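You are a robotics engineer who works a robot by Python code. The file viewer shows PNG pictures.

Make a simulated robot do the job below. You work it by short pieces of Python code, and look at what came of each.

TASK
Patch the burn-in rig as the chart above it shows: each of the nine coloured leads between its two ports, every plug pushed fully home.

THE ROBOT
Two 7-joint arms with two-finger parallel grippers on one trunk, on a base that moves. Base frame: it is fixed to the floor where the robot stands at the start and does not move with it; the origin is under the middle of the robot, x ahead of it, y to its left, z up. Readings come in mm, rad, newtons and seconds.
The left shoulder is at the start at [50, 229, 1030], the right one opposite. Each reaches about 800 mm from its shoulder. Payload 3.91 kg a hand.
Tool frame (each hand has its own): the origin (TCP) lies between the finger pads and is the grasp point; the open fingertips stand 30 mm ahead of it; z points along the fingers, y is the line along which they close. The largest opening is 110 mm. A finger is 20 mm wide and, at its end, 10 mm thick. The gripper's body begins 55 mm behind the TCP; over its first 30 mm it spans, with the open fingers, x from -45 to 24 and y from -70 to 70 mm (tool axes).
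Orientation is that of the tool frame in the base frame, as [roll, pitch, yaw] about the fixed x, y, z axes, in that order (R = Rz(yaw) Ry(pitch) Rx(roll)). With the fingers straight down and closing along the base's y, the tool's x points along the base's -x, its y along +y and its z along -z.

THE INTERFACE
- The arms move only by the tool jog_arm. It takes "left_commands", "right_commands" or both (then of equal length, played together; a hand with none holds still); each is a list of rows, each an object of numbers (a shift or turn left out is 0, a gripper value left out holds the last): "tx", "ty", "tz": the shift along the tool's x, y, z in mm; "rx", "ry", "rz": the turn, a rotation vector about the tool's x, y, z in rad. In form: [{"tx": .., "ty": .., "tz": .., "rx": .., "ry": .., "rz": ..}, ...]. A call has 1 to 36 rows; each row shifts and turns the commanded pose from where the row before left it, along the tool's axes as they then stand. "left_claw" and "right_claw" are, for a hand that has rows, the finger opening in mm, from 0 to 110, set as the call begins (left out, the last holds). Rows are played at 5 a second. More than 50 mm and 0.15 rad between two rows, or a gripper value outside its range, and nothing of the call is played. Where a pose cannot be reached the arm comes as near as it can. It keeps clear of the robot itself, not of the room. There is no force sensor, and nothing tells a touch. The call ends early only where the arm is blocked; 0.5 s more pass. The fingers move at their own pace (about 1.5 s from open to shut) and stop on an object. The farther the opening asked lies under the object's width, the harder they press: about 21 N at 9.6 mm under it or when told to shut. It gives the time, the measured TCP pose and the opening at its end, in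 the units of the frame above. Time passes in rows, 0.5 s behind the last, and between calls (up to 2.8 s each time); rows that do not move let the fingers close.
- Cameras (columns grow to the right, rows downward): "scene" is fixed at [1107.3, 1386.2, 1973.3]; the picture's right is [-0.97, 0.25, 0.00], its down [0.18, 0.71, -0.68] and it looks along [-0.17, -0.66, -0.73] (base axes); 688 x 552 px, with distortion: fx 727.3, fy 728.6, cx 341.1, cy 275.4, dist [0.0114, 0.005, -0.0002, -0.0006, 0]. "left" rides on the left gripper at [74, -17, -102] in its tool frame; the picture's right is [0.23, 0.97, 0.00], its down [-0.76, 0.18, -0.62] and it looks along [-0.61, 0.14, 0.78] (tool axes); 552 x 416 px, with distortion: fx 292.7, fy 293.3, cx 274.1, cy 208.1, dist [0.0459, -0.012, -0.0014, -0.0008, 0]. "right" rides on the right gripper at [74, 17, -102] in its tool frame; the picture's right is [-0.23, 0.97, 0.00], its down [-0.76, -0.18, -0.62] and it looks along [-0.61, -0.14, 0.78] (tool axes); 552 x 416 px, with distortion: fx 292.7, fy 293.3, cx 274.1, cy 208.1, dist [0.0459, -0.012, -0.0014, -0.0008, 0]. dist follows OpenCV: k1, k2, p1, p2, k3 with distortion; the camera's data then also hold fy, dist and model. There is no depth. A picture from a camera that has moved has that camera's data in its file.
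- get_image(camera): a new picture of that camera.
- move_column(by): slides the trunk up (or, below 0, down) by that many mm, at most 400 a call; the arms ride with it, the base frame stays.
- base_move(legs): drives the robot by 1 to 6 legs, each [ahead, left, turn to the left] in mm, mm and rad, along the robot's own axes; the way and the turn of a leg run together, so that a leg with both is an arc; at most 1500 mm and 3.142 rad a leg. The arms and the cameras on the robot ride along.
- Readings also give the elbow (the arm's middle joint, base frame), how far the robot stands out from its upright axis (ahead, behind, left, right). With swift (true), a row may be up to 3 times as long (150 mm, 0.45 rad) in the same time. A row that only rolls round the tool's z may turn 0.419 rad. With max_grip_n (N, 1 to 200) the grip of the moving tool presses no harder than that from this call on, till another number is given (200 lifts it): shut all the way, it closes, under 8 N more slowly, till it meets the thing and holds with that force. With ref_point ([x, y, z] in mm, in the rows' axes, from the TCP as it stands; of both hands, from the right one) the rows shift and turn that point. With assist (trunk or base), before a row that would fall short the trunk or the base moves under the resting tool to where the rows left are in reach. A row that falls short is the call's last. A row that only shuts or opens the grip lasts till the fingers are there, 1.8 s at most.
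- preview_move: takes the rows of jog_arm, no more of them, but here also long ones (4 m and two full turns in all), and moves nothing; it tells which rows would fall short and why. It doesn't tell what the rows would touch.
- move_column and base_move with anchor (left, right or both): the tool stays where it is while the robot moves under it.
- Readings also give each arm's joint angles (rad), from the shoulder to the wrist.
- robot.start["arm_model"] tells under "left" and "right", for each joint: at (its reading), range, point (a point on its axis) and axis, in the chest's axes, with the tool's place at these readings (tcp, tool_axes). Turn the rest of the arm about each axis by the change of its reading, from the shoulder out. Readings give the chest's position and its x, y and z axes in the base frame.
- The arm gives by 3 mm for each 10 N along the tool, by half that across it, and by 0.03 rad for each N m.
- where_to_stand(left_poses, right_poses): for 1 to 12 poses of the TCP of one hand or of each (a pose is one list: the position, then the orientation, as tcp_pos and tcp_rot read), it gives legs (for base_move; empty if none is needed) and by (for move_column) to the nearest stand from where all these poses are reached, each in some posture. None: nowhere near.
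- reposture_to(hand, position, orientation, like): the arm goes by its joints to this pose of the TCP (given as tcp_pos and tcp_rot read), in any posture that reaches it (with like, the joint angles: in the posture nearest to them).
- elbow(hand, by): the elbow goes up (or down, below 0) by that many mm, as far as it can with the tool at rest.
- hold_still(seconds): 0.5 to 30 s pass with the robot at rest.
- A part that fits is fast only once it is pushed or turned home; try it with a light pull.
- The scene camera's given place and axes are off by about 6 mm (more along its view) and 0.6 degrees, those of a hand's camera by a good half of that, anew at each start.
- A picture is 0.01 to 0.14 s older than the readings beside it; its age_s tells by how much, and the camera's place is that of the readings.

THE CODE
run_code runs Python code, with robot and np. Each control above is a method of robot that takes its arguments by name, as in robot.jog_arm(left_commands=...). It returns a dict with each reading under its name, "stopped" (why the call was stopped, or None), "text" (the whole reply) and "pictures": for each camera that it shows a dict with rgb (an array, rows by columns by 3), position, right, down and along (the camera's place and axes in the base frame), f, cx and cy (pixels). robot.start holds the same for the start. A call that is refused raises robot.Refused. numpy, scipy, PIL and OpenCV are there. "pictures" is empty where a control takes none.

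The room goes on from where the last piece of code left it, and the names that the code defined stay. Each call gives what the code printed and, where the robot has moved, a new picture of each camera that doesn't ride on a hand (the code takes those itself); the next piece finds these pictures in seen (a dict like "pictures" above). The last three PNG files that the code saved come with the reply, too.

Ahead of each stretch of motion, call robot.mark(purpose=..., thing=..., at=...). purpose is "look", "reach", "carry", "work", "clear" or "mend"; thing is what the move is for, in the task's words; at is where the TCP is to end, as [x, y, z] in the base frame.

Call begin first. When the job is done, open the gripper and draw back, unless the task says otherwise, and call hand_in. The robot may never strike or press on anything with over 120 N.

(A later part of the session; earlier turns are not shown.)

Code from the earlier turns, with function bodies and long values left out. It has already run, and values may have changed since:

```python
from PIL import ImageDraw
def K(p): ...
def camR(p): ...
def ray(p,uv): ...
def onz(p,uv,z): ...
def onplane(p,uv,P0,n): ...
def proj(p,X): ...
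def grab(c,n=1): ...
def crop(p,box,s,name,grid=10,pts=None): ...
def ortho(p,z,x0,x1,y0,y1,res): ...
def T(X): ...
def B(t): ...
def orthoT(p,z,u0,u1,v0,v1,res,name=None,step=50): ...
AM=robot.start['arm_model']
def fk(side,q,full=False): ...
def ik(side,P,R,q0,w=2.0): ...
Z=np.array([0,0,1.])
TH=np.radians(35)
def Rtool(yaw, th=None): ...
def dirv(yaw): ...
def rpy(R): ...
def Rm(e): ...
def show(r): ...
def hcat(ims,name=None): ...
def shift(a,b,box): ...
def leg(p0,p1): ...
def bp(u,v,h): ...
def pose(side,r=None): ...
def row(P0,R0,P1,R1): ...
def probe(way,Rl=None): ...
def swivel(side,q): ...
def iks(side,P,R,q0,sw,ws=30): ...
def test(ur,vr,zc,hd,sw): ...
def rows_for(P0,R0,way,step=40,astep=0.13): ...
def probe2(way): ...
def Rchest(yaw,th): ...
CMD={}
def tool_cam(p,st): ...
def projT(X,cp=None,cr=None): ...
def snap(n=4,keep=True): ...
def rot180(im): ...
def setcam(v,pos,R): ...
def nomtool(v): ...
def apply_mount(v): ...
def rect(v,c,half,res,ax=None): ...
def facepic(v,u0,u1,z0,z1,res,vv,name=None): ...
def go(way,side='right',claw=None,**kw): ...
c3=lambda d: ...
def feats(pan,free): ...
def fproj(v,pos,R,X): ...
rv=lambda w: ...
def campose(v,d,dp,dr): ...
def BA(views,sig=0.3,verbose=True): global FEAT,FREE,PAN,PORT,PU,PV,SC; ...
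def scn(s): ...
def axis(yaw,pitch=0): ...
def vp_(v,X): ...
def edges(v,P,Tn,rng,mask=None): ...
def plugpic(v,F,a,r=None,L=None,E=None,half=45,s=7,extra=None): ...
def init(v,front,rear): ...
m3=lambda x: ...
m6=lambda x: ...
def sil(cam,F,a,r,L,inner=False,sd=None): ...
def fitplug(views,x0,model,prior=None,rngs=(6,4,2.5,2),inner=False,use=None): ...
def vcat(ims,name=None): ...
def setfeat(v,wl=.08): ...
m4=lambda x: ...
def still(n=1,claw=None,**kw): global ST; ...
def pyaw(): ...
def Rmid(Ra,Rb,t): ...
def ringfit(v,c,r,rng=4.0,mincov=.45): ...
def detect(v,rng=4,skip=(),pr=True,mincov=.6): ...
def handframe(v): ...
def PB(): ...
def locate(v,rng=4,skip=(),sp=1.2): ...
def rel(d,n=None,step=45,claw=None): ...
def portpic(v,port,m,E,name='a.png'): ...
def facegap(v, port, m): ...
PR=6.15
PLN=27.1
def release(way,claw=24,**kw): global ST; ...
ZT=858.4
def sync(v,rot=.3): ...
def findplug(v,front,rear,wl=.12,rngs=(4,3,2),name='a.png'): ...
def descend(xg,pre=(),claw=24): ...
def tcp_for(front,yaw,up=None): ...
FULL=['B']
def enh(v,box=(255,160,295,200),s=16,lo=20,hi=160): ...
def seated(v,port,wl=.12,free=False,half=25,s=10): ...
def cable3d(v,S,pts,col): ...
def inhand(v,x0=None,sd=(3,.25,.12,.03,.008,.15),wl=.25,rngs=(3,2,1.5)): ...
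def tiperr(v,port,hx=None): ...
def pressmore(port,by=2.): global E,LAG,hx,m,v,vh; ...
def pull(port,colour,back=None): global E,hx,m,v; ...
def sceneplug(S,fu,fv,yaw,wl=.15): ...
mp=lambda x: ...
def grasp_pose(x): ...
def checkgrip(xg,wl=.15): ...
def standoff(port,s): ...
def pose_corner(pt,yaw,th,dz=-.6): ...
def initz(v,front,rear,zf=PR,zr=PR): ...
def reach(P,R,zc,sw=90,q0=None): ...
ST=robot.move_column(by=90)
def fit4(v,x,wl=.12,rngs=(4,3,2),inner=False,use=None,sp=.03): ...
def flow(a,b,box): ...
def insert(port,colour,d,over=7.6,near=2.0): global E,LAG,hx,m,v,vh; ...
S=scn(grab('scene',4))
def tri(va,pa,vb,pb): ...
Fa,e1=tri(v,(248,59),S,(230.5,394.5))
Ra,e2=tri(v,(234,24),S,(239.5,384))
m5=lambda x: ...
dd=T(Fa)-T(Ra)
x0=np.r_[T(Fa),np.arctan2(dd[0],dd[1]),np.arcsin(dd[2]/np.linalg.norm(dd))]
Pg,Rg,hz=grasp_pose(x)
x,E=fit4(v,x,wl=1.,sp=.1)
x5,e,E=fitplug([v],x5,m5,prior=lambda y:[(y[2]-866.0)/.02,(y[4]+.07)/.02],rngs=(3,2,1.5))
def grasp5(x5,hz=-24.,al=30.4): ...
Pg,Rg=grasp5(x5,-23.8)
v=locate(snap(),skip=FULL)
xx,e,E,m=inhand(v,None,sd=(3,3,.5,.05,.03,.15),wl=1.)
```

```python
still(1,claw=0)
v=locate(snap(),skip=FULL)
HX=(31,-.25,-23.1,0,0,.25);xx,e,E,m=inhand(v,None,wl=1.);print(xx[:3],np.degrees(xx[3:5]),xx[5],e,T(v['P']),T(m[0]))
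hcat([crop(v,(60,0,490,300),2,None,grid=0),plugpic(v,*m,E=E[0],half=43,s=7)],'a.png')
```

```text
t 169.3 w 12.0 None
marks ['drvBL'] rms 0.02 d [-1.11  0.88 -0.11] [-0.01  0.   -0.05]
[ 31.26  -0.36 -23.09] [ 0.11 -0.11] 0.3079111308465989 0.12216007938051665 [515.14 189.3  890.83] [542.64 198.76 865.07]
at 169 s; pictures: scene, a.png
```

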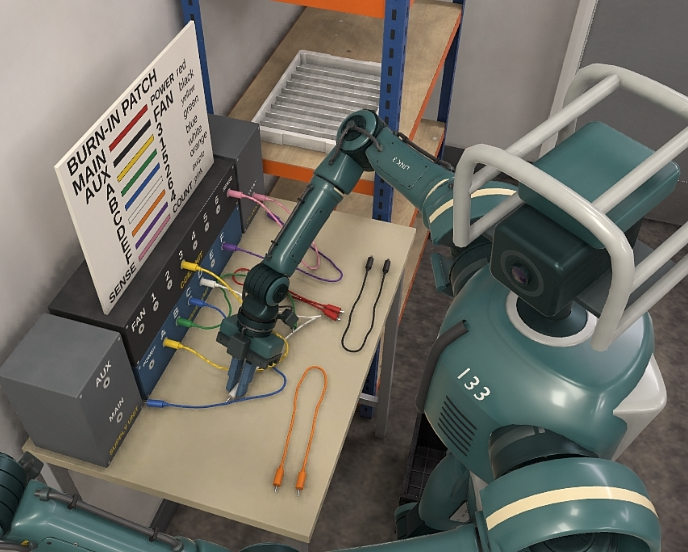

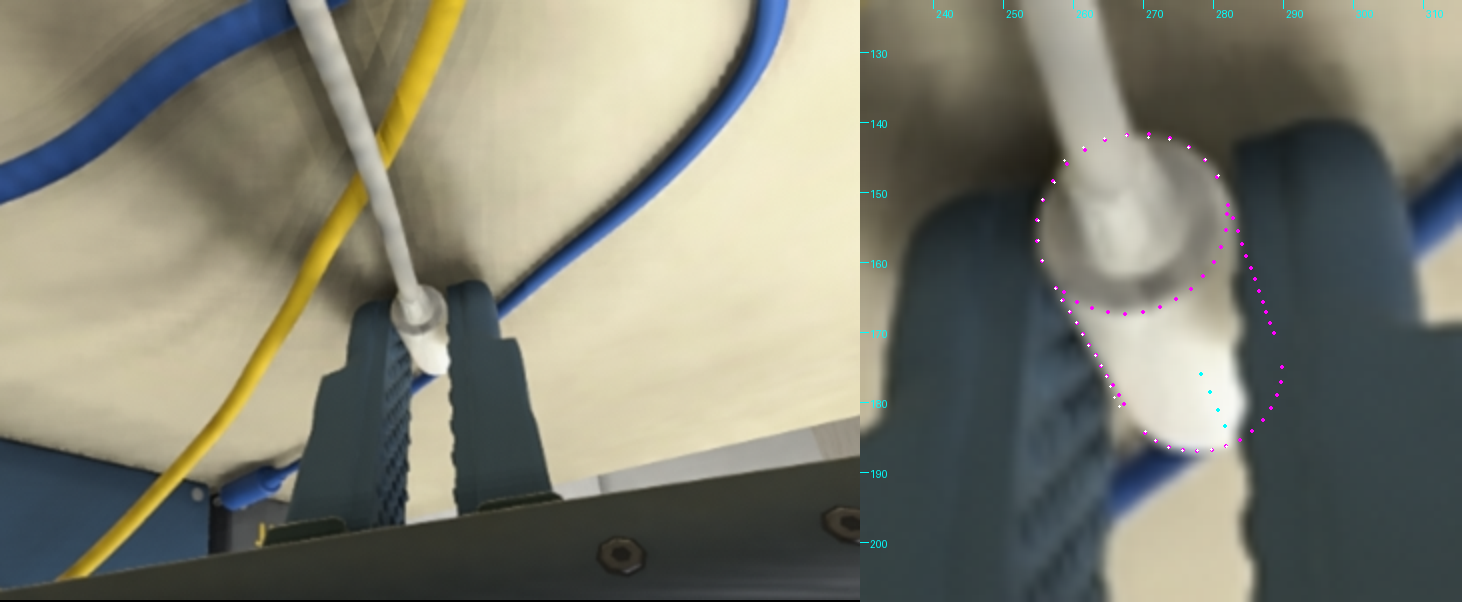

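```python
WL=1.;HX=(31.2,-.25,-23.1,0,0,.25)
Ri=Rtool(pyaw());Pi=standoff('p2',10);P,R=CMD['right']
robot.mark(purpose="carry",thing="white plug to port 2",at=list(Pi))
go([(B([512,190,925]),R,30),(B([492,208,1000]),Rmid(R,Ri,.45)),(B([456,244,1040]),Rmid(R,Ri,.92)),(Pi-22*PV,Ri,30),(Pi,Ri,12)])
v=locate(snap(),rng=5,skip=FULL+['p2']);d,hx,E,m=tiperr(v,'p2');portpic(v,'p2',m,E)
S=scn(grab('scene',4)); orthoT(S,ZT+4,-30,780,-40,380,0.55,'b.png')
```

```text
t 173.5 tcp [ 447.39  284.08 1041.1 ] err [ 1.01  0.   -0.84] rot err [0.18 0.15 0.02] w 11.9 q [1.552, 1.222, -1.772, 2.007, 0.871, -1.173, 1.333]
marks ['POWER', 'E', 'FAN', 'p1', 'p4', 'p5', 'coilBL', 'drvTL'] rms 0.06 d [ 0.83 -0.62 -1.25] [0.07 0.09 0.06]
in hand [ 31.14  -0.28 -23.1 ] [-0.31  0.07] 0.31 0.15 | tip-port [ 1.32 -9.6  -0.96] axis deg [ 0.01 -0.52]
at 174 s; pictures: scene, a.png, b.png
```

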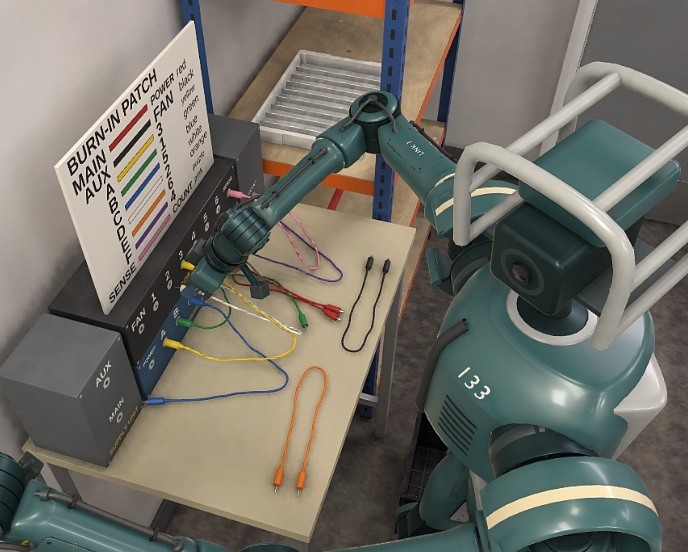

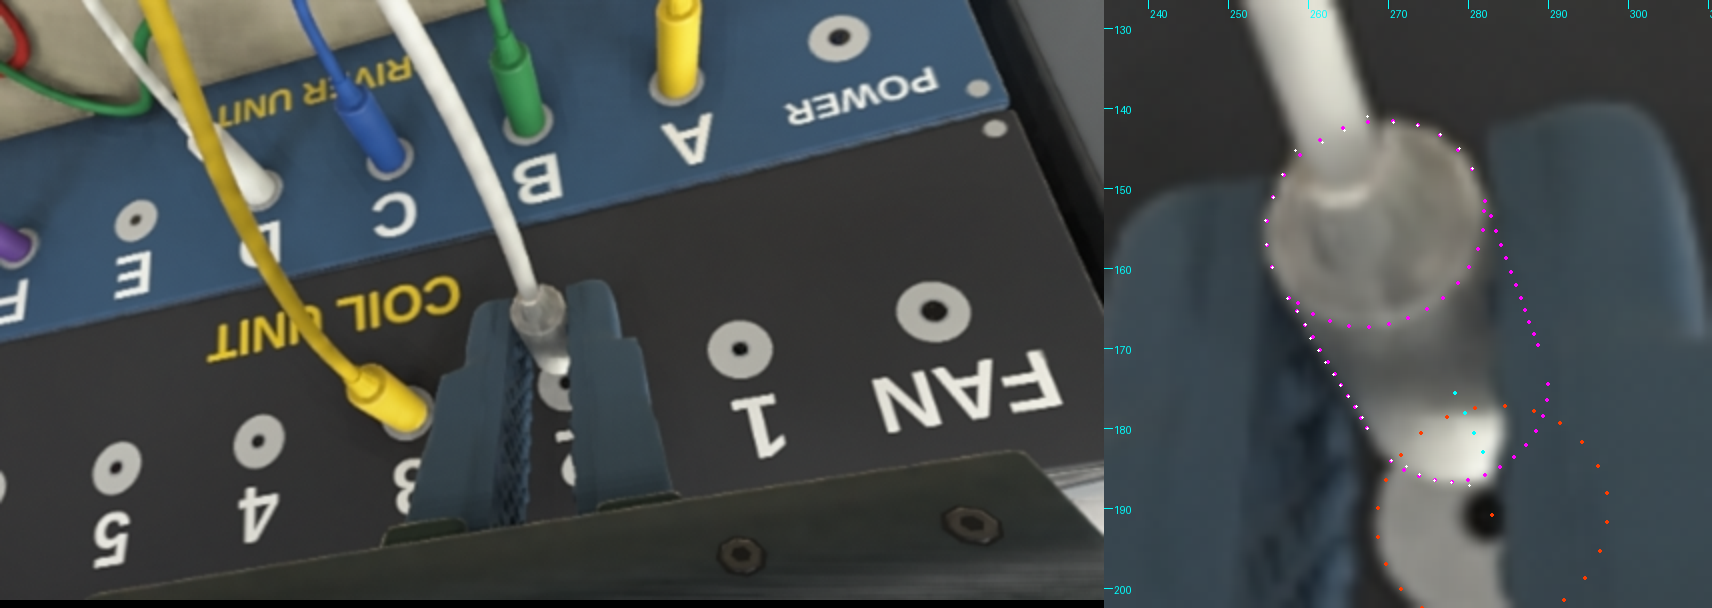

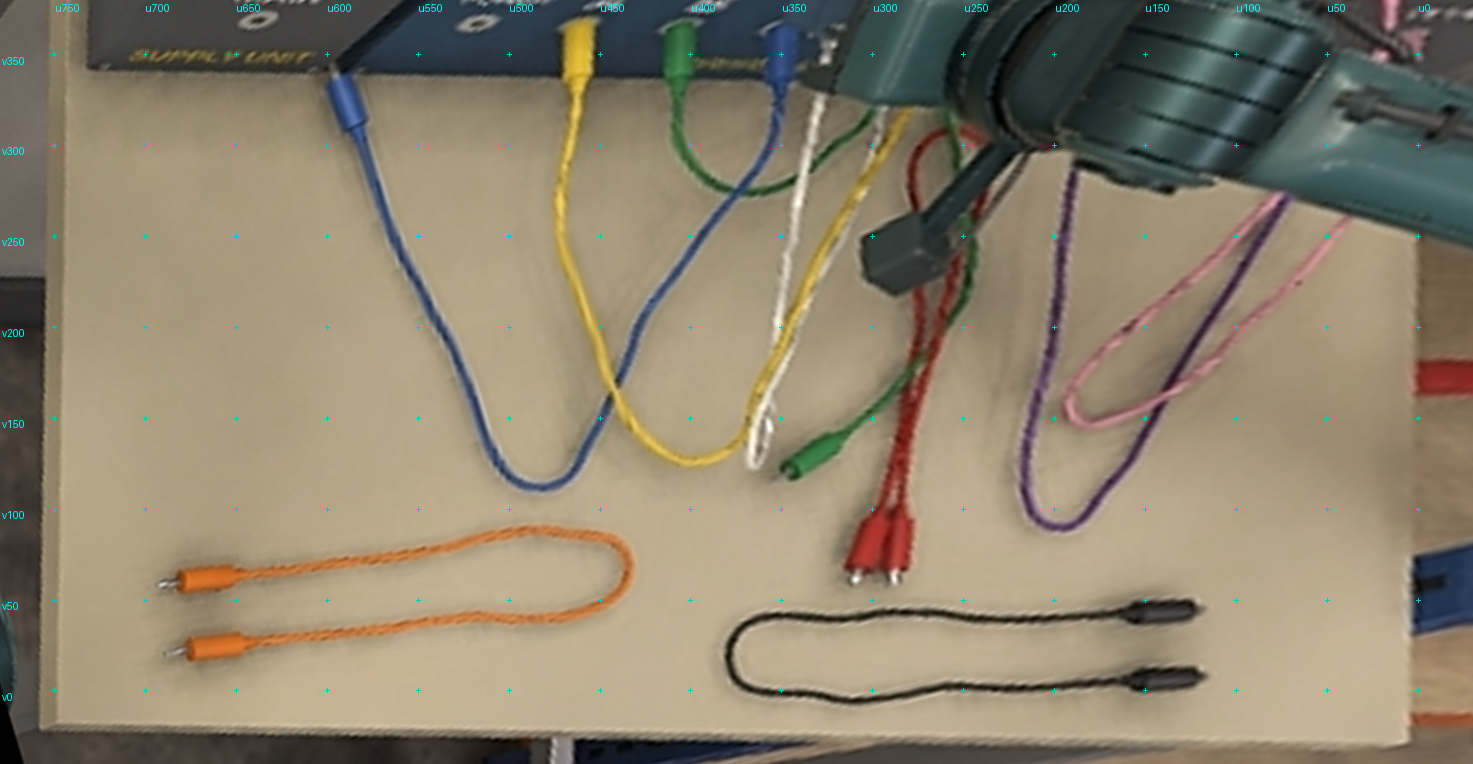

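```python
ok=insert('p2','white',d);print(ok)
if ok: print(pull('p2','white'),FULL)
S=scn(grab('scene',4)); orthoT(S,ZT+4,-30,780,-40,380,0.55,'b.png')
```

```text
t 174.0 tcp [ 445.83  290.54 1042.4 ] err [ 0.97 -1.12 -0.2 ] rot err [0.18 0.15 0.13] w 11.9 q [1.553, 1.216, -1.768, 1.979, 0.885, -1.162, 1.311]
marks ['POWER', 'E', 'FAN', 'p1', 'p4', 'p5', 'coilBL', 'drvTL'] rms 0.06 d [-0.29  0.48  0.23] [-0.04  0.08  0.06]
in hand [ 31.11  -0.29 -23.09] [-0.17  0.07] 0.31 0.14 | tip-port [-0.8  -2.26 -0.17] axis deg [ 0.02 -0.42]
t 174.9 tcp [ 445.79  298.17 1042.1 ] err [ 0.35 -1.76 -0.37] rot err [0.13 0.18 0.09] w 11.9 q [1.593, 1.201, -1.813, 1.948, 0.901, -1.14, 1.306]
marks ['E', 'FAN', 'p1', 'p4', 'p5', 'coilBL', 'drvTL'] rms 0.06 d [ 0.55 -0.18 -0.6 ] [0.11 0.02 0.12]
in hand [ 31.12  -0.3  -23.09] [-0.03  0.08] 0.33 0.15 | tip-port [-0.22  4.65 -0.11] axis deg [ 0.05 -0.32]
t 176.1 tcp [ 445.15  307.69 1043.9 ] err [-0.06 -7.33  1.43] rot err [ 0.35  0.79 -0.06] w 11.9 q [1.59, 1.176, -1.806, 1.895, 0.929, -1.129, 1.272]
marks ['E', 'FAN', 'p1', 'p4', 'p5', 'coilBL', 'drvTL'] rms 0.07 d [-0.04  0.46 -0.18] [-0.1  -0.    0.15]
in hand [ 30.98  -0.29 -23.09] [0.32 0.05] 0.35 0.11 | tip-port [-0.16 14.21 -0.27] axis deg [-0.03 -0.49]
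gap -0.36 side -0.11 range bias -0.39
lag 6.9
True
in hand [ 30.98  -0.29 -23.09] [0.32 0.05] 0.35 0.11 | tip-port [-0.16 14.21 -0.27] axis deg [-0.03 -0.49]
t 176.5 tcp [ 445.14  307.47 1043.5 ] err [-0.21  1.13  1.03] rot err [ 0.06  0.15 -0.05] w 11.9 q [1.587, 1.185, -1.803, 1.915, 0.906, -1.133, 1.29]
marks ['E', 'FAN', 'p1', 'p4', 'p5', 'coilBL', 'drvTL'] rms 0.07 d [ 0.75  0.32 -0.66] [0.03 0.02 0.2 ]
in hand [ 31.2   -0.28 -23.1 ] [0.13 0.  ] 0.37 0.08 | tip-port [-0.18 14.44 -0.31] axis deg [-0.12 -0.02]
plug moved 0.23 cmd-actual [-0.89 -2.23  0.8 ]
True ['B', 'COUNT', 'F', 'SENSE', 'D', 'A', 'C', 'p3', 'p2']
at 177 s; pictures: scene, a.png, b.png
```

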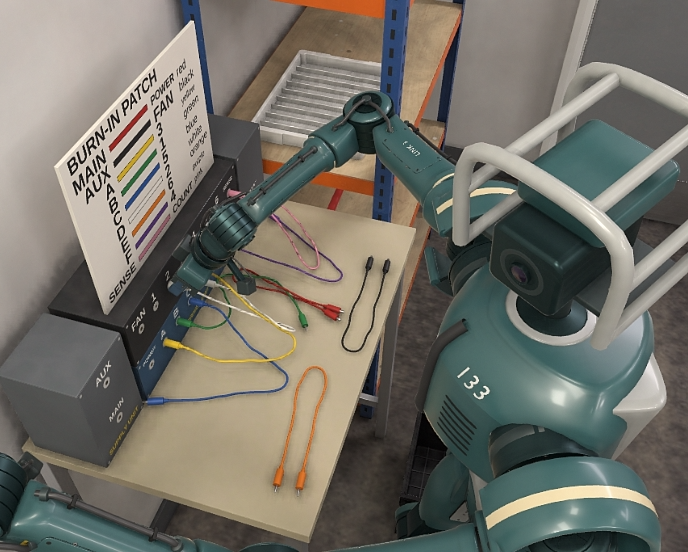

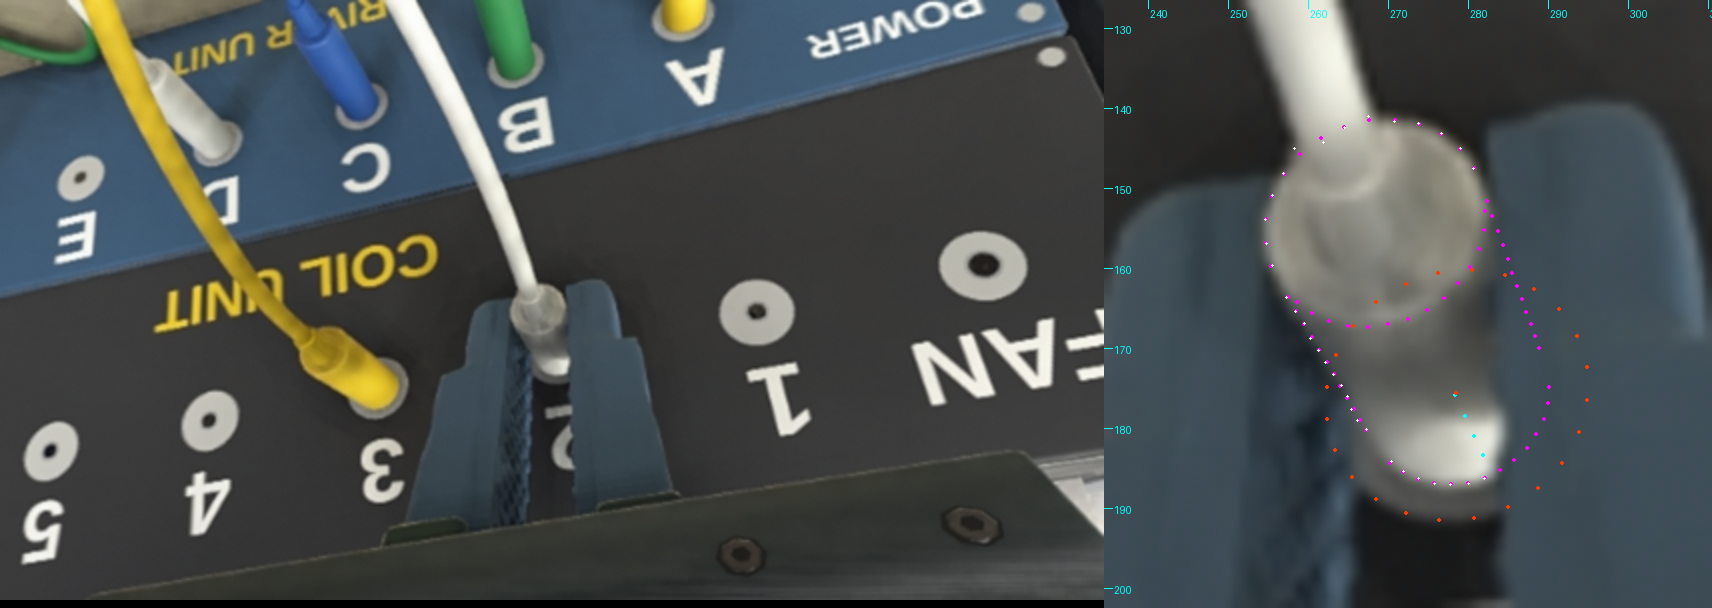

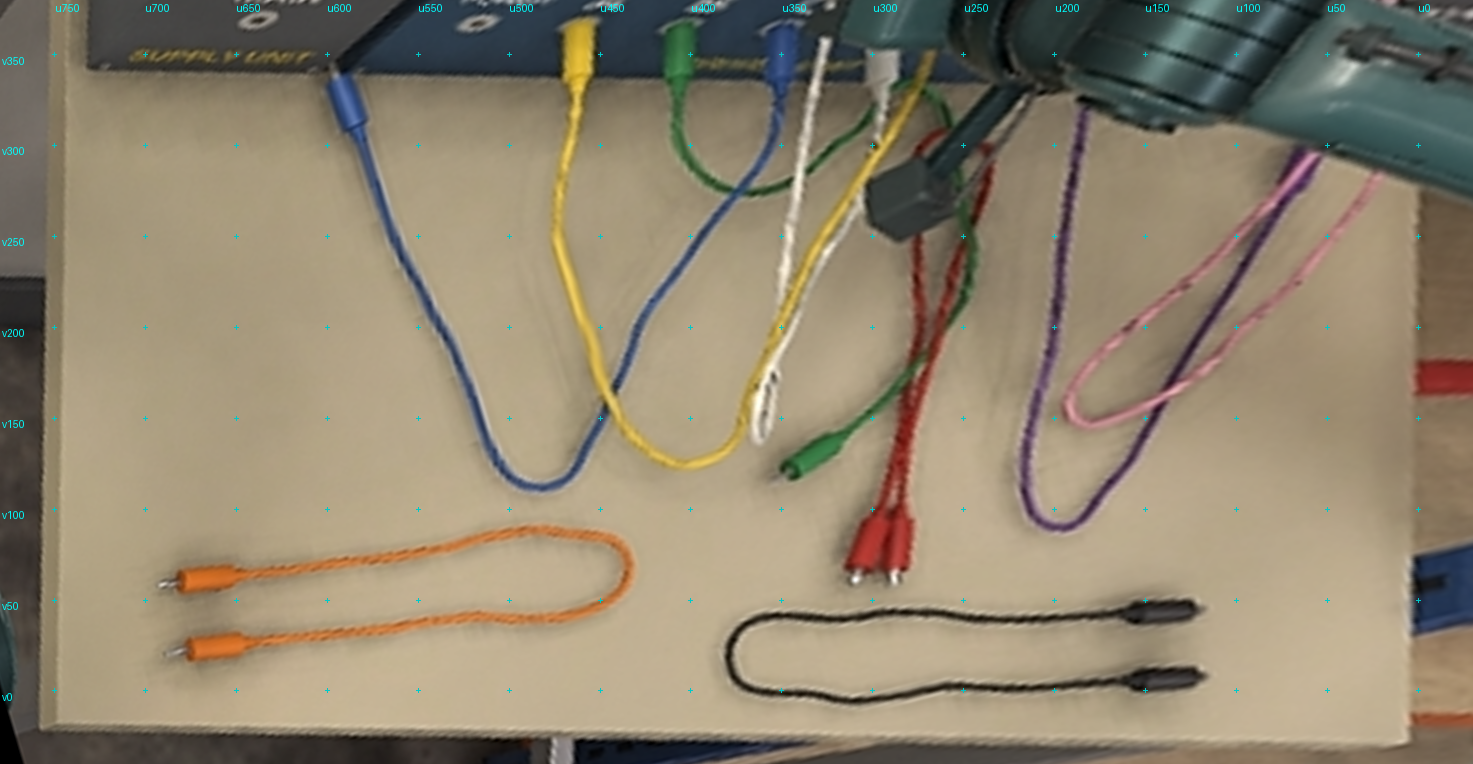

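```python
zc=ST['chest position'][2];q00=np.array(ST['right_joint angles']);RG=np.array(AM['right']['range'])
for (u,w) in [(300,90),(150,60),(420,60),(560,60),(680,60)]:
    print('at',u,w)
    for seq in ([0,45,90,125,150,175,205,235,270],[-45,-90,-125]):
        q=q00.copy();out=[]
        for yw in seq:
            R_=Rtool(np.radians(yw));P_=B([u,w,889])
            e,q,dist,el=reach(P_,R_,zc,q0=q);mg=np.minimum(q-RG[:,0],RG[:,1]-q)
            out.append(f"{yw}: e{e} q5-7 {q[4]:.1f},{q[5]:.1f},{q[6]:.1f} d{dist} m{mg.min():.2f}(q{mg.argmin()+1})")
        print('   ','\n    '.join(out))
```

```text
at 300 90
    0: e4.8 q5-7 0.0,-0.7,1.6 d294 m0.03(q3)
    45: e4.6 q5-7 1.3,-0.8,-0.7 d349 m0.03(q3)
    90: e4.2 q5-7 2.0,-0.9,-1.6 d410 m0.03(q3)
    125: e0.0 q5-7 1.8,-1.4,-2.0 d447 m0.56(q6)
    150: e0.0 q5-7 1.7,-1.6,-2.3 d457 m0.40(q6)
    175: e0.0 q5-7 1.5,-1.7,-2.5 d454 m0.27(q6)
    205: e0.0 q5-7 1.3,-1.8,-2.8 d433 m0.16(q7)
    235: e10.5 q5-7 1.3,-1.5,-3.0 d392 m0.03(q7)
    270: e42.4 q5-7 1.0,-1.4,-3.0 d335 m0.03(q7)
    -45: e0.0 q5-7 0.2,-1.5,2.0 d294 m0.24(q4)
    -90: e0.0 q5-7 0.7,-1.8,2.7 d346 m0.20(q6)
    -125: e11.7 q5-7 0.9,-2.0,3.0 d402 m0.03(q6)
at 150 60
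    0: e0.3 q5-7 1.0,-0.6,0.0 d369 m0.03(q2)
    45: e0.0 q5-7 1.8,-1.0,-1.3 d439 m0.14(q2)
    90: e0.0 q5-7 1.9,-1.4,-2.0 d496 m0.14(q3)
    125: e4.5 q5-7 1.5,-1.9,-2.4 d511 m0.03(q3)
    150: e26.1 q5-7 1.3,-2.0,-2.7 d492 m0.03(q6)
    175: e0.0 q5-7 1.4,-1.8,-3.0 d495 m0.03(q7)
    205: e39.0 q5-7 1.5,-1.4,-3.0 d433 m0.03(q7)
    235: e69.7 q5-7 1.1,-1.4,-3.0 d387 m0.03(q3)
    270: e101.7 q5-7 0.5,-1.4,-3.0 d355 m0.03(q3)
    -45: e0.6 q5-7 0.3,-1.1,1.4 d332 m0.03(q3)
    -90: e28.0 q5-7 0.2,-1.7,1.7 d352 m0.03(q2)
    -125: e38.3 q5-7 0.3,-2.0,2.1 d402 m0.03(q2)
at 420 60
    0: e0.0 q5-7 -0.1,-1.3,1.6 d255 m0.10(q4)
    45: e0.0 q5-7 0.6,-0.7,0.2 d282 m0.20(q4)
    90: e0.0 q5-7 1.5,-0.9,-1.1 d341 m0.42(q4)
    125: e0.0 q5-7 1.7,-1.2,-1.6 d382 m0.59(q4)
    150: e0.0 q5-7 1.7,-1.4,-1.9 d402 m0.60(q6)
    175: e0.0 q5-7 1.6,-1.6,-2.2 d410 m0.44(q6)
    205: e0.0 q5-7 1.5,-1.7,-2.5 d405 m0.29(q6)
    235: e0.0 q5-7 1.3,-1.8,-2.7 d383 m0.20(q6)
    270: e3.2 q5-7 1.1,-1.7,-3.0 d341 m0.03(q7)
    -45: e0.0 q5-7 0.4,-1.8,2.6 d284 m0.20(q4)
    -90: e15.7 q5-7 0.8,-2.0,3.0 d346 m0.03(q6)
    -125: e82.1 q5-7 0.8,-2.0,3.0 d402 m0.03(q6)
at 560 60
    0: e0.0 q5-7 0.3,-1.6,2.2 d292 m0.24(q4)
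    45: e0.0 q5-7 0.1,-1.0,1.2 d280 m0.19(q4)
    90: e0.0 q5-7 1.1,-0.7,-0.3 d325 m0.36(q4)
    125: e0.0 q5-7 1.6,-0.9,-1.2 d376 m0.56(q4)
    150: e0.0 q5-7 1.8,-1.2,-1.6 d408 m0.70(q4)
    175: e0.0 q5-7 1.8,-1.4,-1.9 d431 m0.61(q6)
    205: e0.0 q5-7 1.7,-1.6,-2.2 d444 m0.41(q6)
    235: e0.0 q5-7 1.5,-1.7,-2.5 d438 m0.26(q6)
    270: e0.0 q5-7 1.2,-1.8,-2.9 d410 m0.10(q7)
    -45: e0.0 q5-7 0.8,-1.8,2.9 d350 m0.12(q7)
    -90: e58.9 q5-7 0.9,-2.0,3.0 d431 m0.03(q6)
    -125: e126.4 q5-7 0.6,-2.0,3.0 d492 m0.03(q6)
at 680 60
    0: e0.0 q5-7 0.5,-1.6,2.3 d366 m0.36(q6)
    45: e0.0 q5-7 0.3,-1.1,1.5 d329 m0.38(q4)
    90: e0.0 q5-7 0.9,-0.6,0.2 d358 m0.49(q4)
    125: e0.0 q5-7 1.6,-0.8,-0.9 d411 m0.71(q4)
    150: e0.0 q5-7 1.8,-1.1,-1.4 d449 m0.87(q3)
    175: e0.0 q5-7 1.9,-1.3,-1.8 d482 m0.69(q6)
    205: e0.0 q5-7 1.8,-1.6,-2.2 d507 m0.44(q6)
    235: e0.0 q5-7 1.6,-1.7,-2.6 d512 m0.27(q6)
    270: e0.0 q5-7 1.4,-1.8,-2.9 d493 m0.05(q7)
    -45: e0.0 q5-7 1.0,-1.8,2.9 d435 m0.15(q7)
    -90: e55.0 q5-7 1.0,-2.0,3.0 d532 m0.03(q6)
    -125: e91.8 q5-7 0.9,-1.9,3.0 d611 m0.03(q7)
at 177 s; pictures: none, as the robot has not moved
```

```python
v=locate(snap(),skip=FULL)
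box=(165,215,275,325);s=9
im=crop(S,box,s,None,grid=0);dr=ImageDraw.Draw(im)
def drawpts(W,pts,box,s,dr,col,line=True):
    q=(vp_(W,np.array(pts))-np.array(box[:2])+.5)*s
    if line: dr.line([tuple(p) for p in q],fill=col,width=1)
    else:
        for a,b in q: dr.ellipse([a-2,b-2,a+2,b+2],fill=col)
for zz,col in ((-55,(255,0,255)),(-85,(0,255,255))):
    drawpts(S,[v['P']+v['R']@np.array(p) for p in [(-45,-70,zz),(-45,70,zz),(24,70,zz),(24,-70,zz),(-45,-70,zz)]],box,s,dr,col)
hcat([im,crop(S,(255,250,355,350),9,None,grid=0)],'a.png')
```

```text
marks ['E', 'FAN', 'p1', 'p4', 'p5', 'coilBL', 'drvTL'] rms 0.07 d [ 0.75  0.33 -0.66] [0.03 0.02 0.2 ]
at 177 s; pictures: a.png
```

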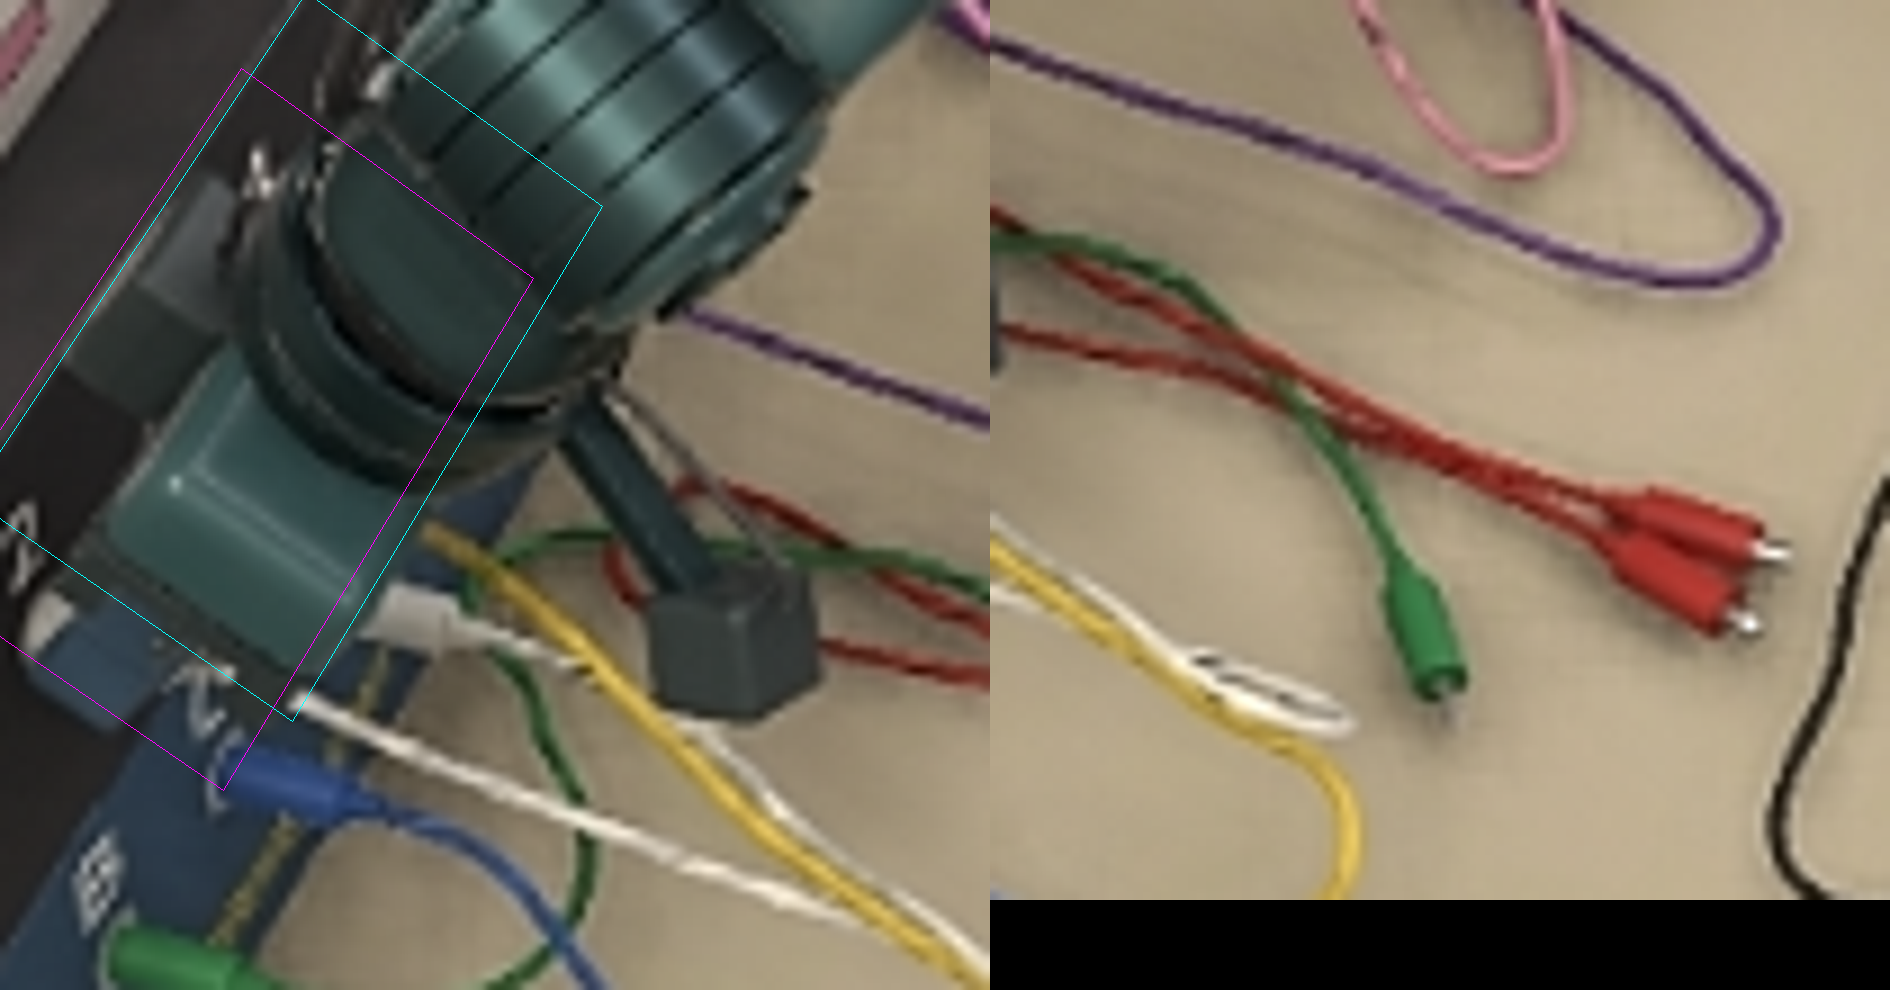

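```python
WL=.25
xs,im=sceneplug(S,594,337,20)
x=np.r_[xs,0.];Pg,Rg,hz=grasp_pose(x);Pg=Pg-6*dirv(x[2]);P,R=CMD['right']
Ph=Pg-40*Rg[:,2];print(T(Ph),reach(Ph,Rg,zc))
robot.mark(purpose="reach",thing="blue plug",at=list(Ph))
release([(P-36*R[:,2]+2*PV,R,18),(B([520,262,1060]),Rmid(R,Rg,.5)),(B([565,262,975]),Rg),(Ph,Rg,30)])
v=locate(snap(),skip=FULL);sync(v)
x,E=fit4(v,x,wl=.15)
hcat([crop(v,(0,0,552,416),2,None,grid=0),plugpic(v,*mp(x),E=E[0],half=43,s=7)],'a.png')
```

```text
scene plug [595.79 335.87] 22.3 0.22
[573.23 280.76 921.63] (np.float64(0.0), array([ 1.09,  0.89, -1.55,  1.76,  0.63, -0.95,  1.13]), 420, array([ 265.,   75., 1167.]))
t 179.5 tcp [573.37 279.81 921.4 ] err [ 0.14 -0.96 -0.23] w 23.8 q [1.34, 0.871, -1.873, 1.765, 0.663, -0.852, 1.293]
marks ['MAIN', 'supBL', 'drvBL'] rms 0.26 d [ 0.11 -0.29 -0.72] [-0.26 -0.1  -0.04]
sync [ 0.46  0.26 -1.75] [-0.01  0.1  -0.06]
plug [595.98 337.47] [21.73  0.35] 0.1
at 180 s; pictures: scene, a.png
```

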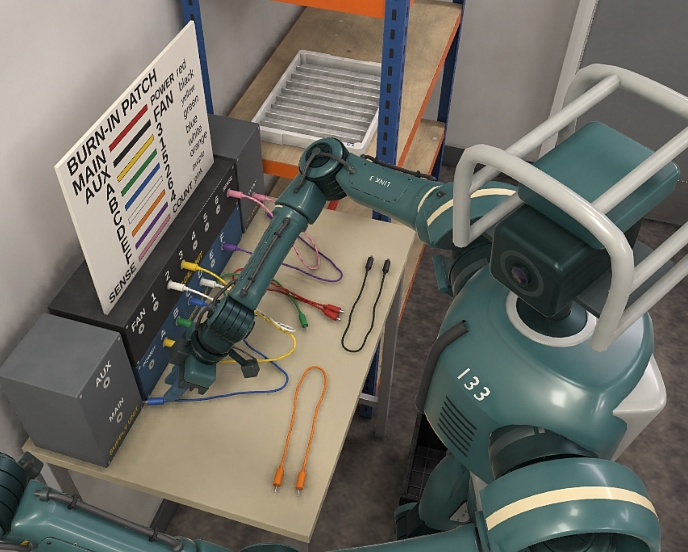

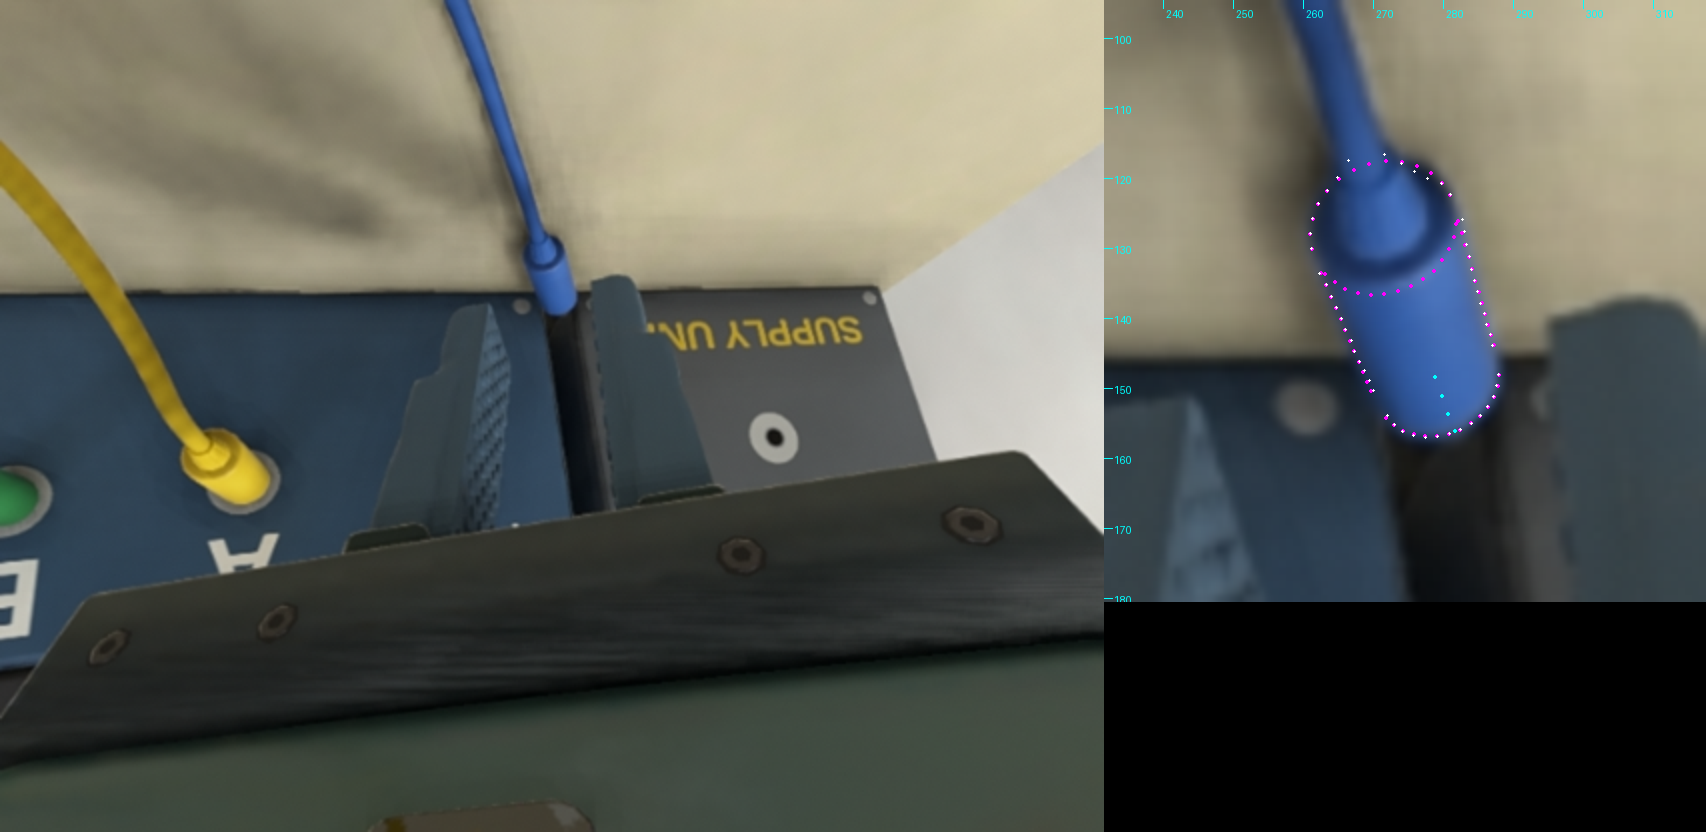

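```python
vMAIN1=v
x[3]=0.;Pg,Rg,hz=grasp_pose(x);Pg=Pg-5.5*dirv(x[2])+1.*Z
robot.mark(purpose="reach",thing="blue plug",at=list(Pg))
go([(Pg-14*Rg[:,2],Rg,26),(Pg,Rg,14)])
still(1,claw=0)
assert 9<ST['right_width']<13
Rp=Rtool(np.radians(88));Pp=B([694,150,890.5])
robot.mark(purpose="carry",thing="blue plug, aside to the left",at=list(Pp))
go([(Pg-24*dirv(x[2])+4*Z,Rg,20),(B([615,250,908]),Rmid(Rg,Rp,.35)),(B([675,190,908]),Rmid(Rg,Rp,.8)),(Pp+12*Z,Rp),(Pp,Rp,12)])
S=scn(grab('scene',4)); orthoT(S,ZT+4,-30,780,-40,380,0.55,'b.png')
xr1,i1=sceneplug(S,308,68,163);xr2,i2=sceneplug(S,288,67,177);hcat([i1,i2,crop(S,(305,290,355,340),10,None,grid=0)],'a.png')
```

```text
t 180.3 tcp [582.51 302.69 891.7 ] err [-0.11 -1.25  1.84] rot err [-0.23  0.21  0.18] w 23.8 q [1.3, 0.775, -1.89, 1.592, 0.667, -0.778, 1.286]
t 180.8 w 11.8 None
t 183.7 tcp [692.26 149.75 892.5 ] err [-1.74 -0.25  2.  ] rot err [ 0.18 -0.15  0.09] w 11.7 q [1.461, 0.637, -2.154, 1.742, 1.323, -0.34, 0.021]
scene plug [310.3   68.28] 155.9 0.29
scene plug [290.26  67.37] 173.2 0.21
at 184 s; pictures: scene, b.png, a.png
```

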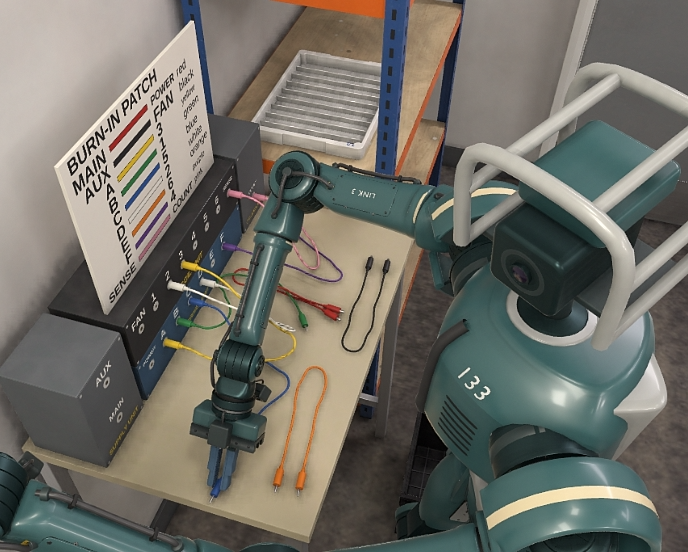

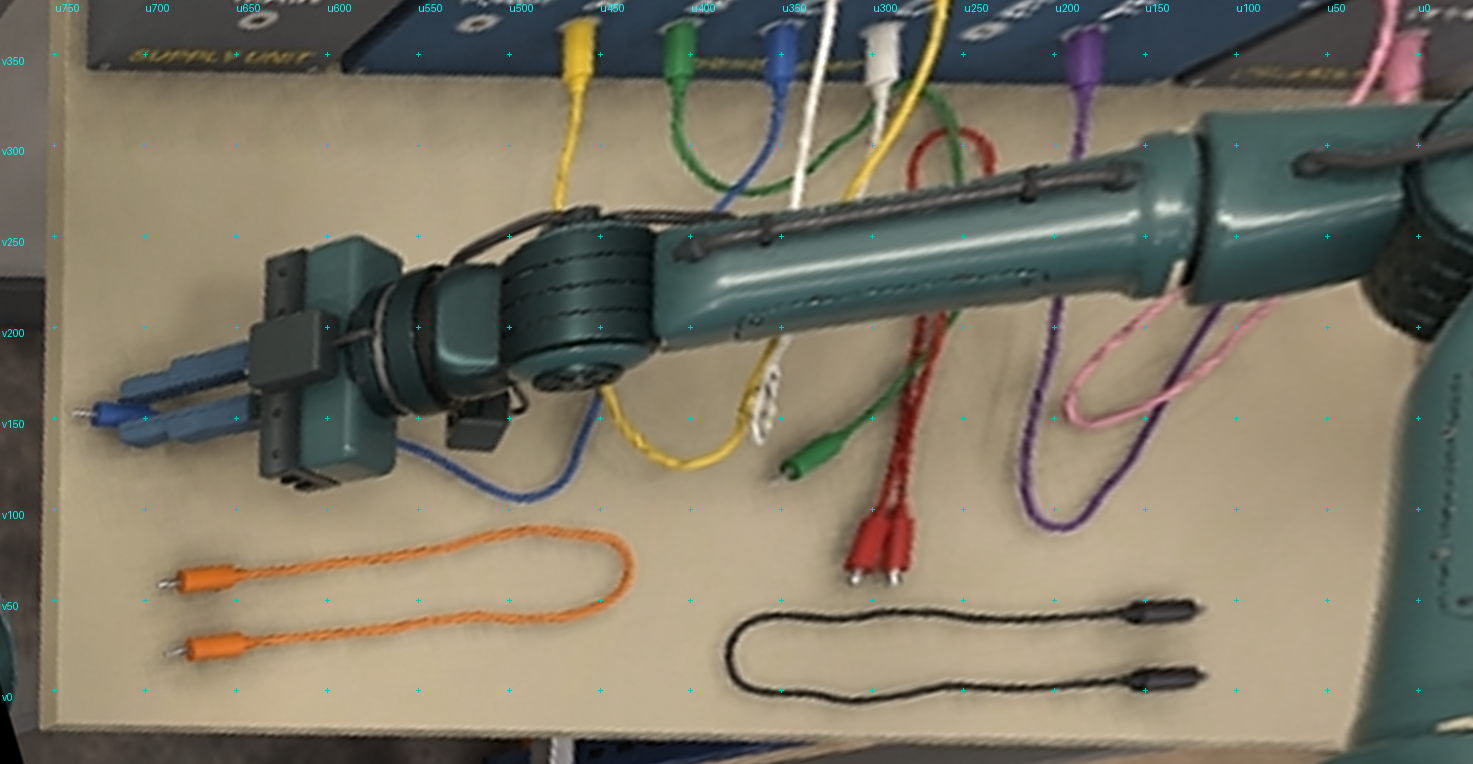

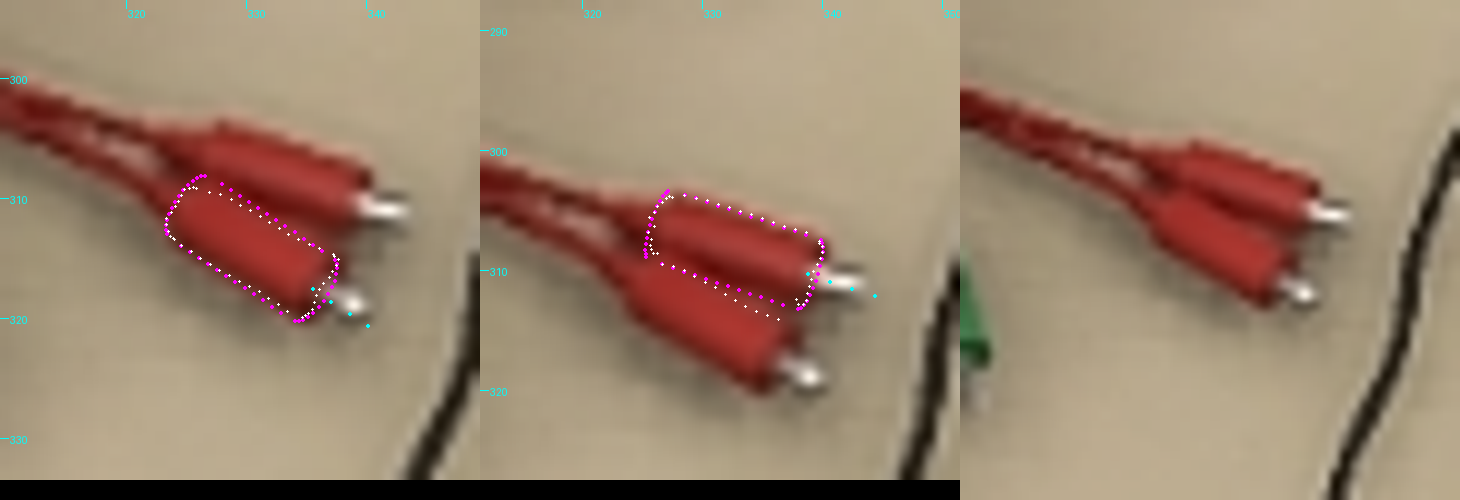

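```python
P,R=CMD['right'];Rg=Rtool(np.radians(170));Ph=B([280,92,938])
print(reach(Ph,Rg,zc),reach(B([272,68,889]),Rg,zc),T(np.array(ST['right_elbow'])))
robot.mark(purpose="reach",thing="red plugs",at=list(Ph))
release([(P-30*R[:,2]+8*Z,R,22),(B([620,115,990]),Rmid(R,Rg,.2)),(B([450,80,1005]),Rmid(R,Rg,.62)),(B([300,85,990]),Rg),(Ph,Rg,30)],claw=48,step=48)
v=locate(snap(),skip=FULL);sync(v)
S=scn(grab('scene',4)); orthoT(S,ZT+4,-30,780,-40,380,0.55,'b.png')
x1,E1=fit4(v,xr1,wl=.15);x2,E2=fit4(v,xr2,wl=.15)
hcat([crop(v,(0,0,552,416),2,None,grid=0),vcat([plugpic(v,*mp(x1),E=E1[0],half=35,s=6),plugpic(v,*mp(x2),E=E2[0],half=35,s=6)])],'a.png')
```

```text
(np.float64(0.0), array([-0.03,  1.3 , -0.26,  1.65,  1.64, -1.8 , -2.48]), 443, array([ 142.,  -64., 1176.])) (np.float64(0.0), array([-0.19,  1.22, -0.18,  1.63,  1.53, -1.73, -2.53]), 448, array([ 144.,  -84., 1151.])) [ 343.1   121.74 1223.2 ]
t 188.0 tcp [281.74  92.14 938.3 ] err [1.74 0.14 0.3 ] w 47.8 q [1.541, 1.456, -2.101, 1.648, 1.911, -1.506, -2.543]
no marks
sync [ 2.31  0.11 -0.35] [ 0.47 -0.14  0.05]
plug [309.63  64.71] [159.31   0.19] 0.1
plug [289.69  64.25] [175.03   1.21] 0.12
at 188 s; pictures: scene, b.png, a.png
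```

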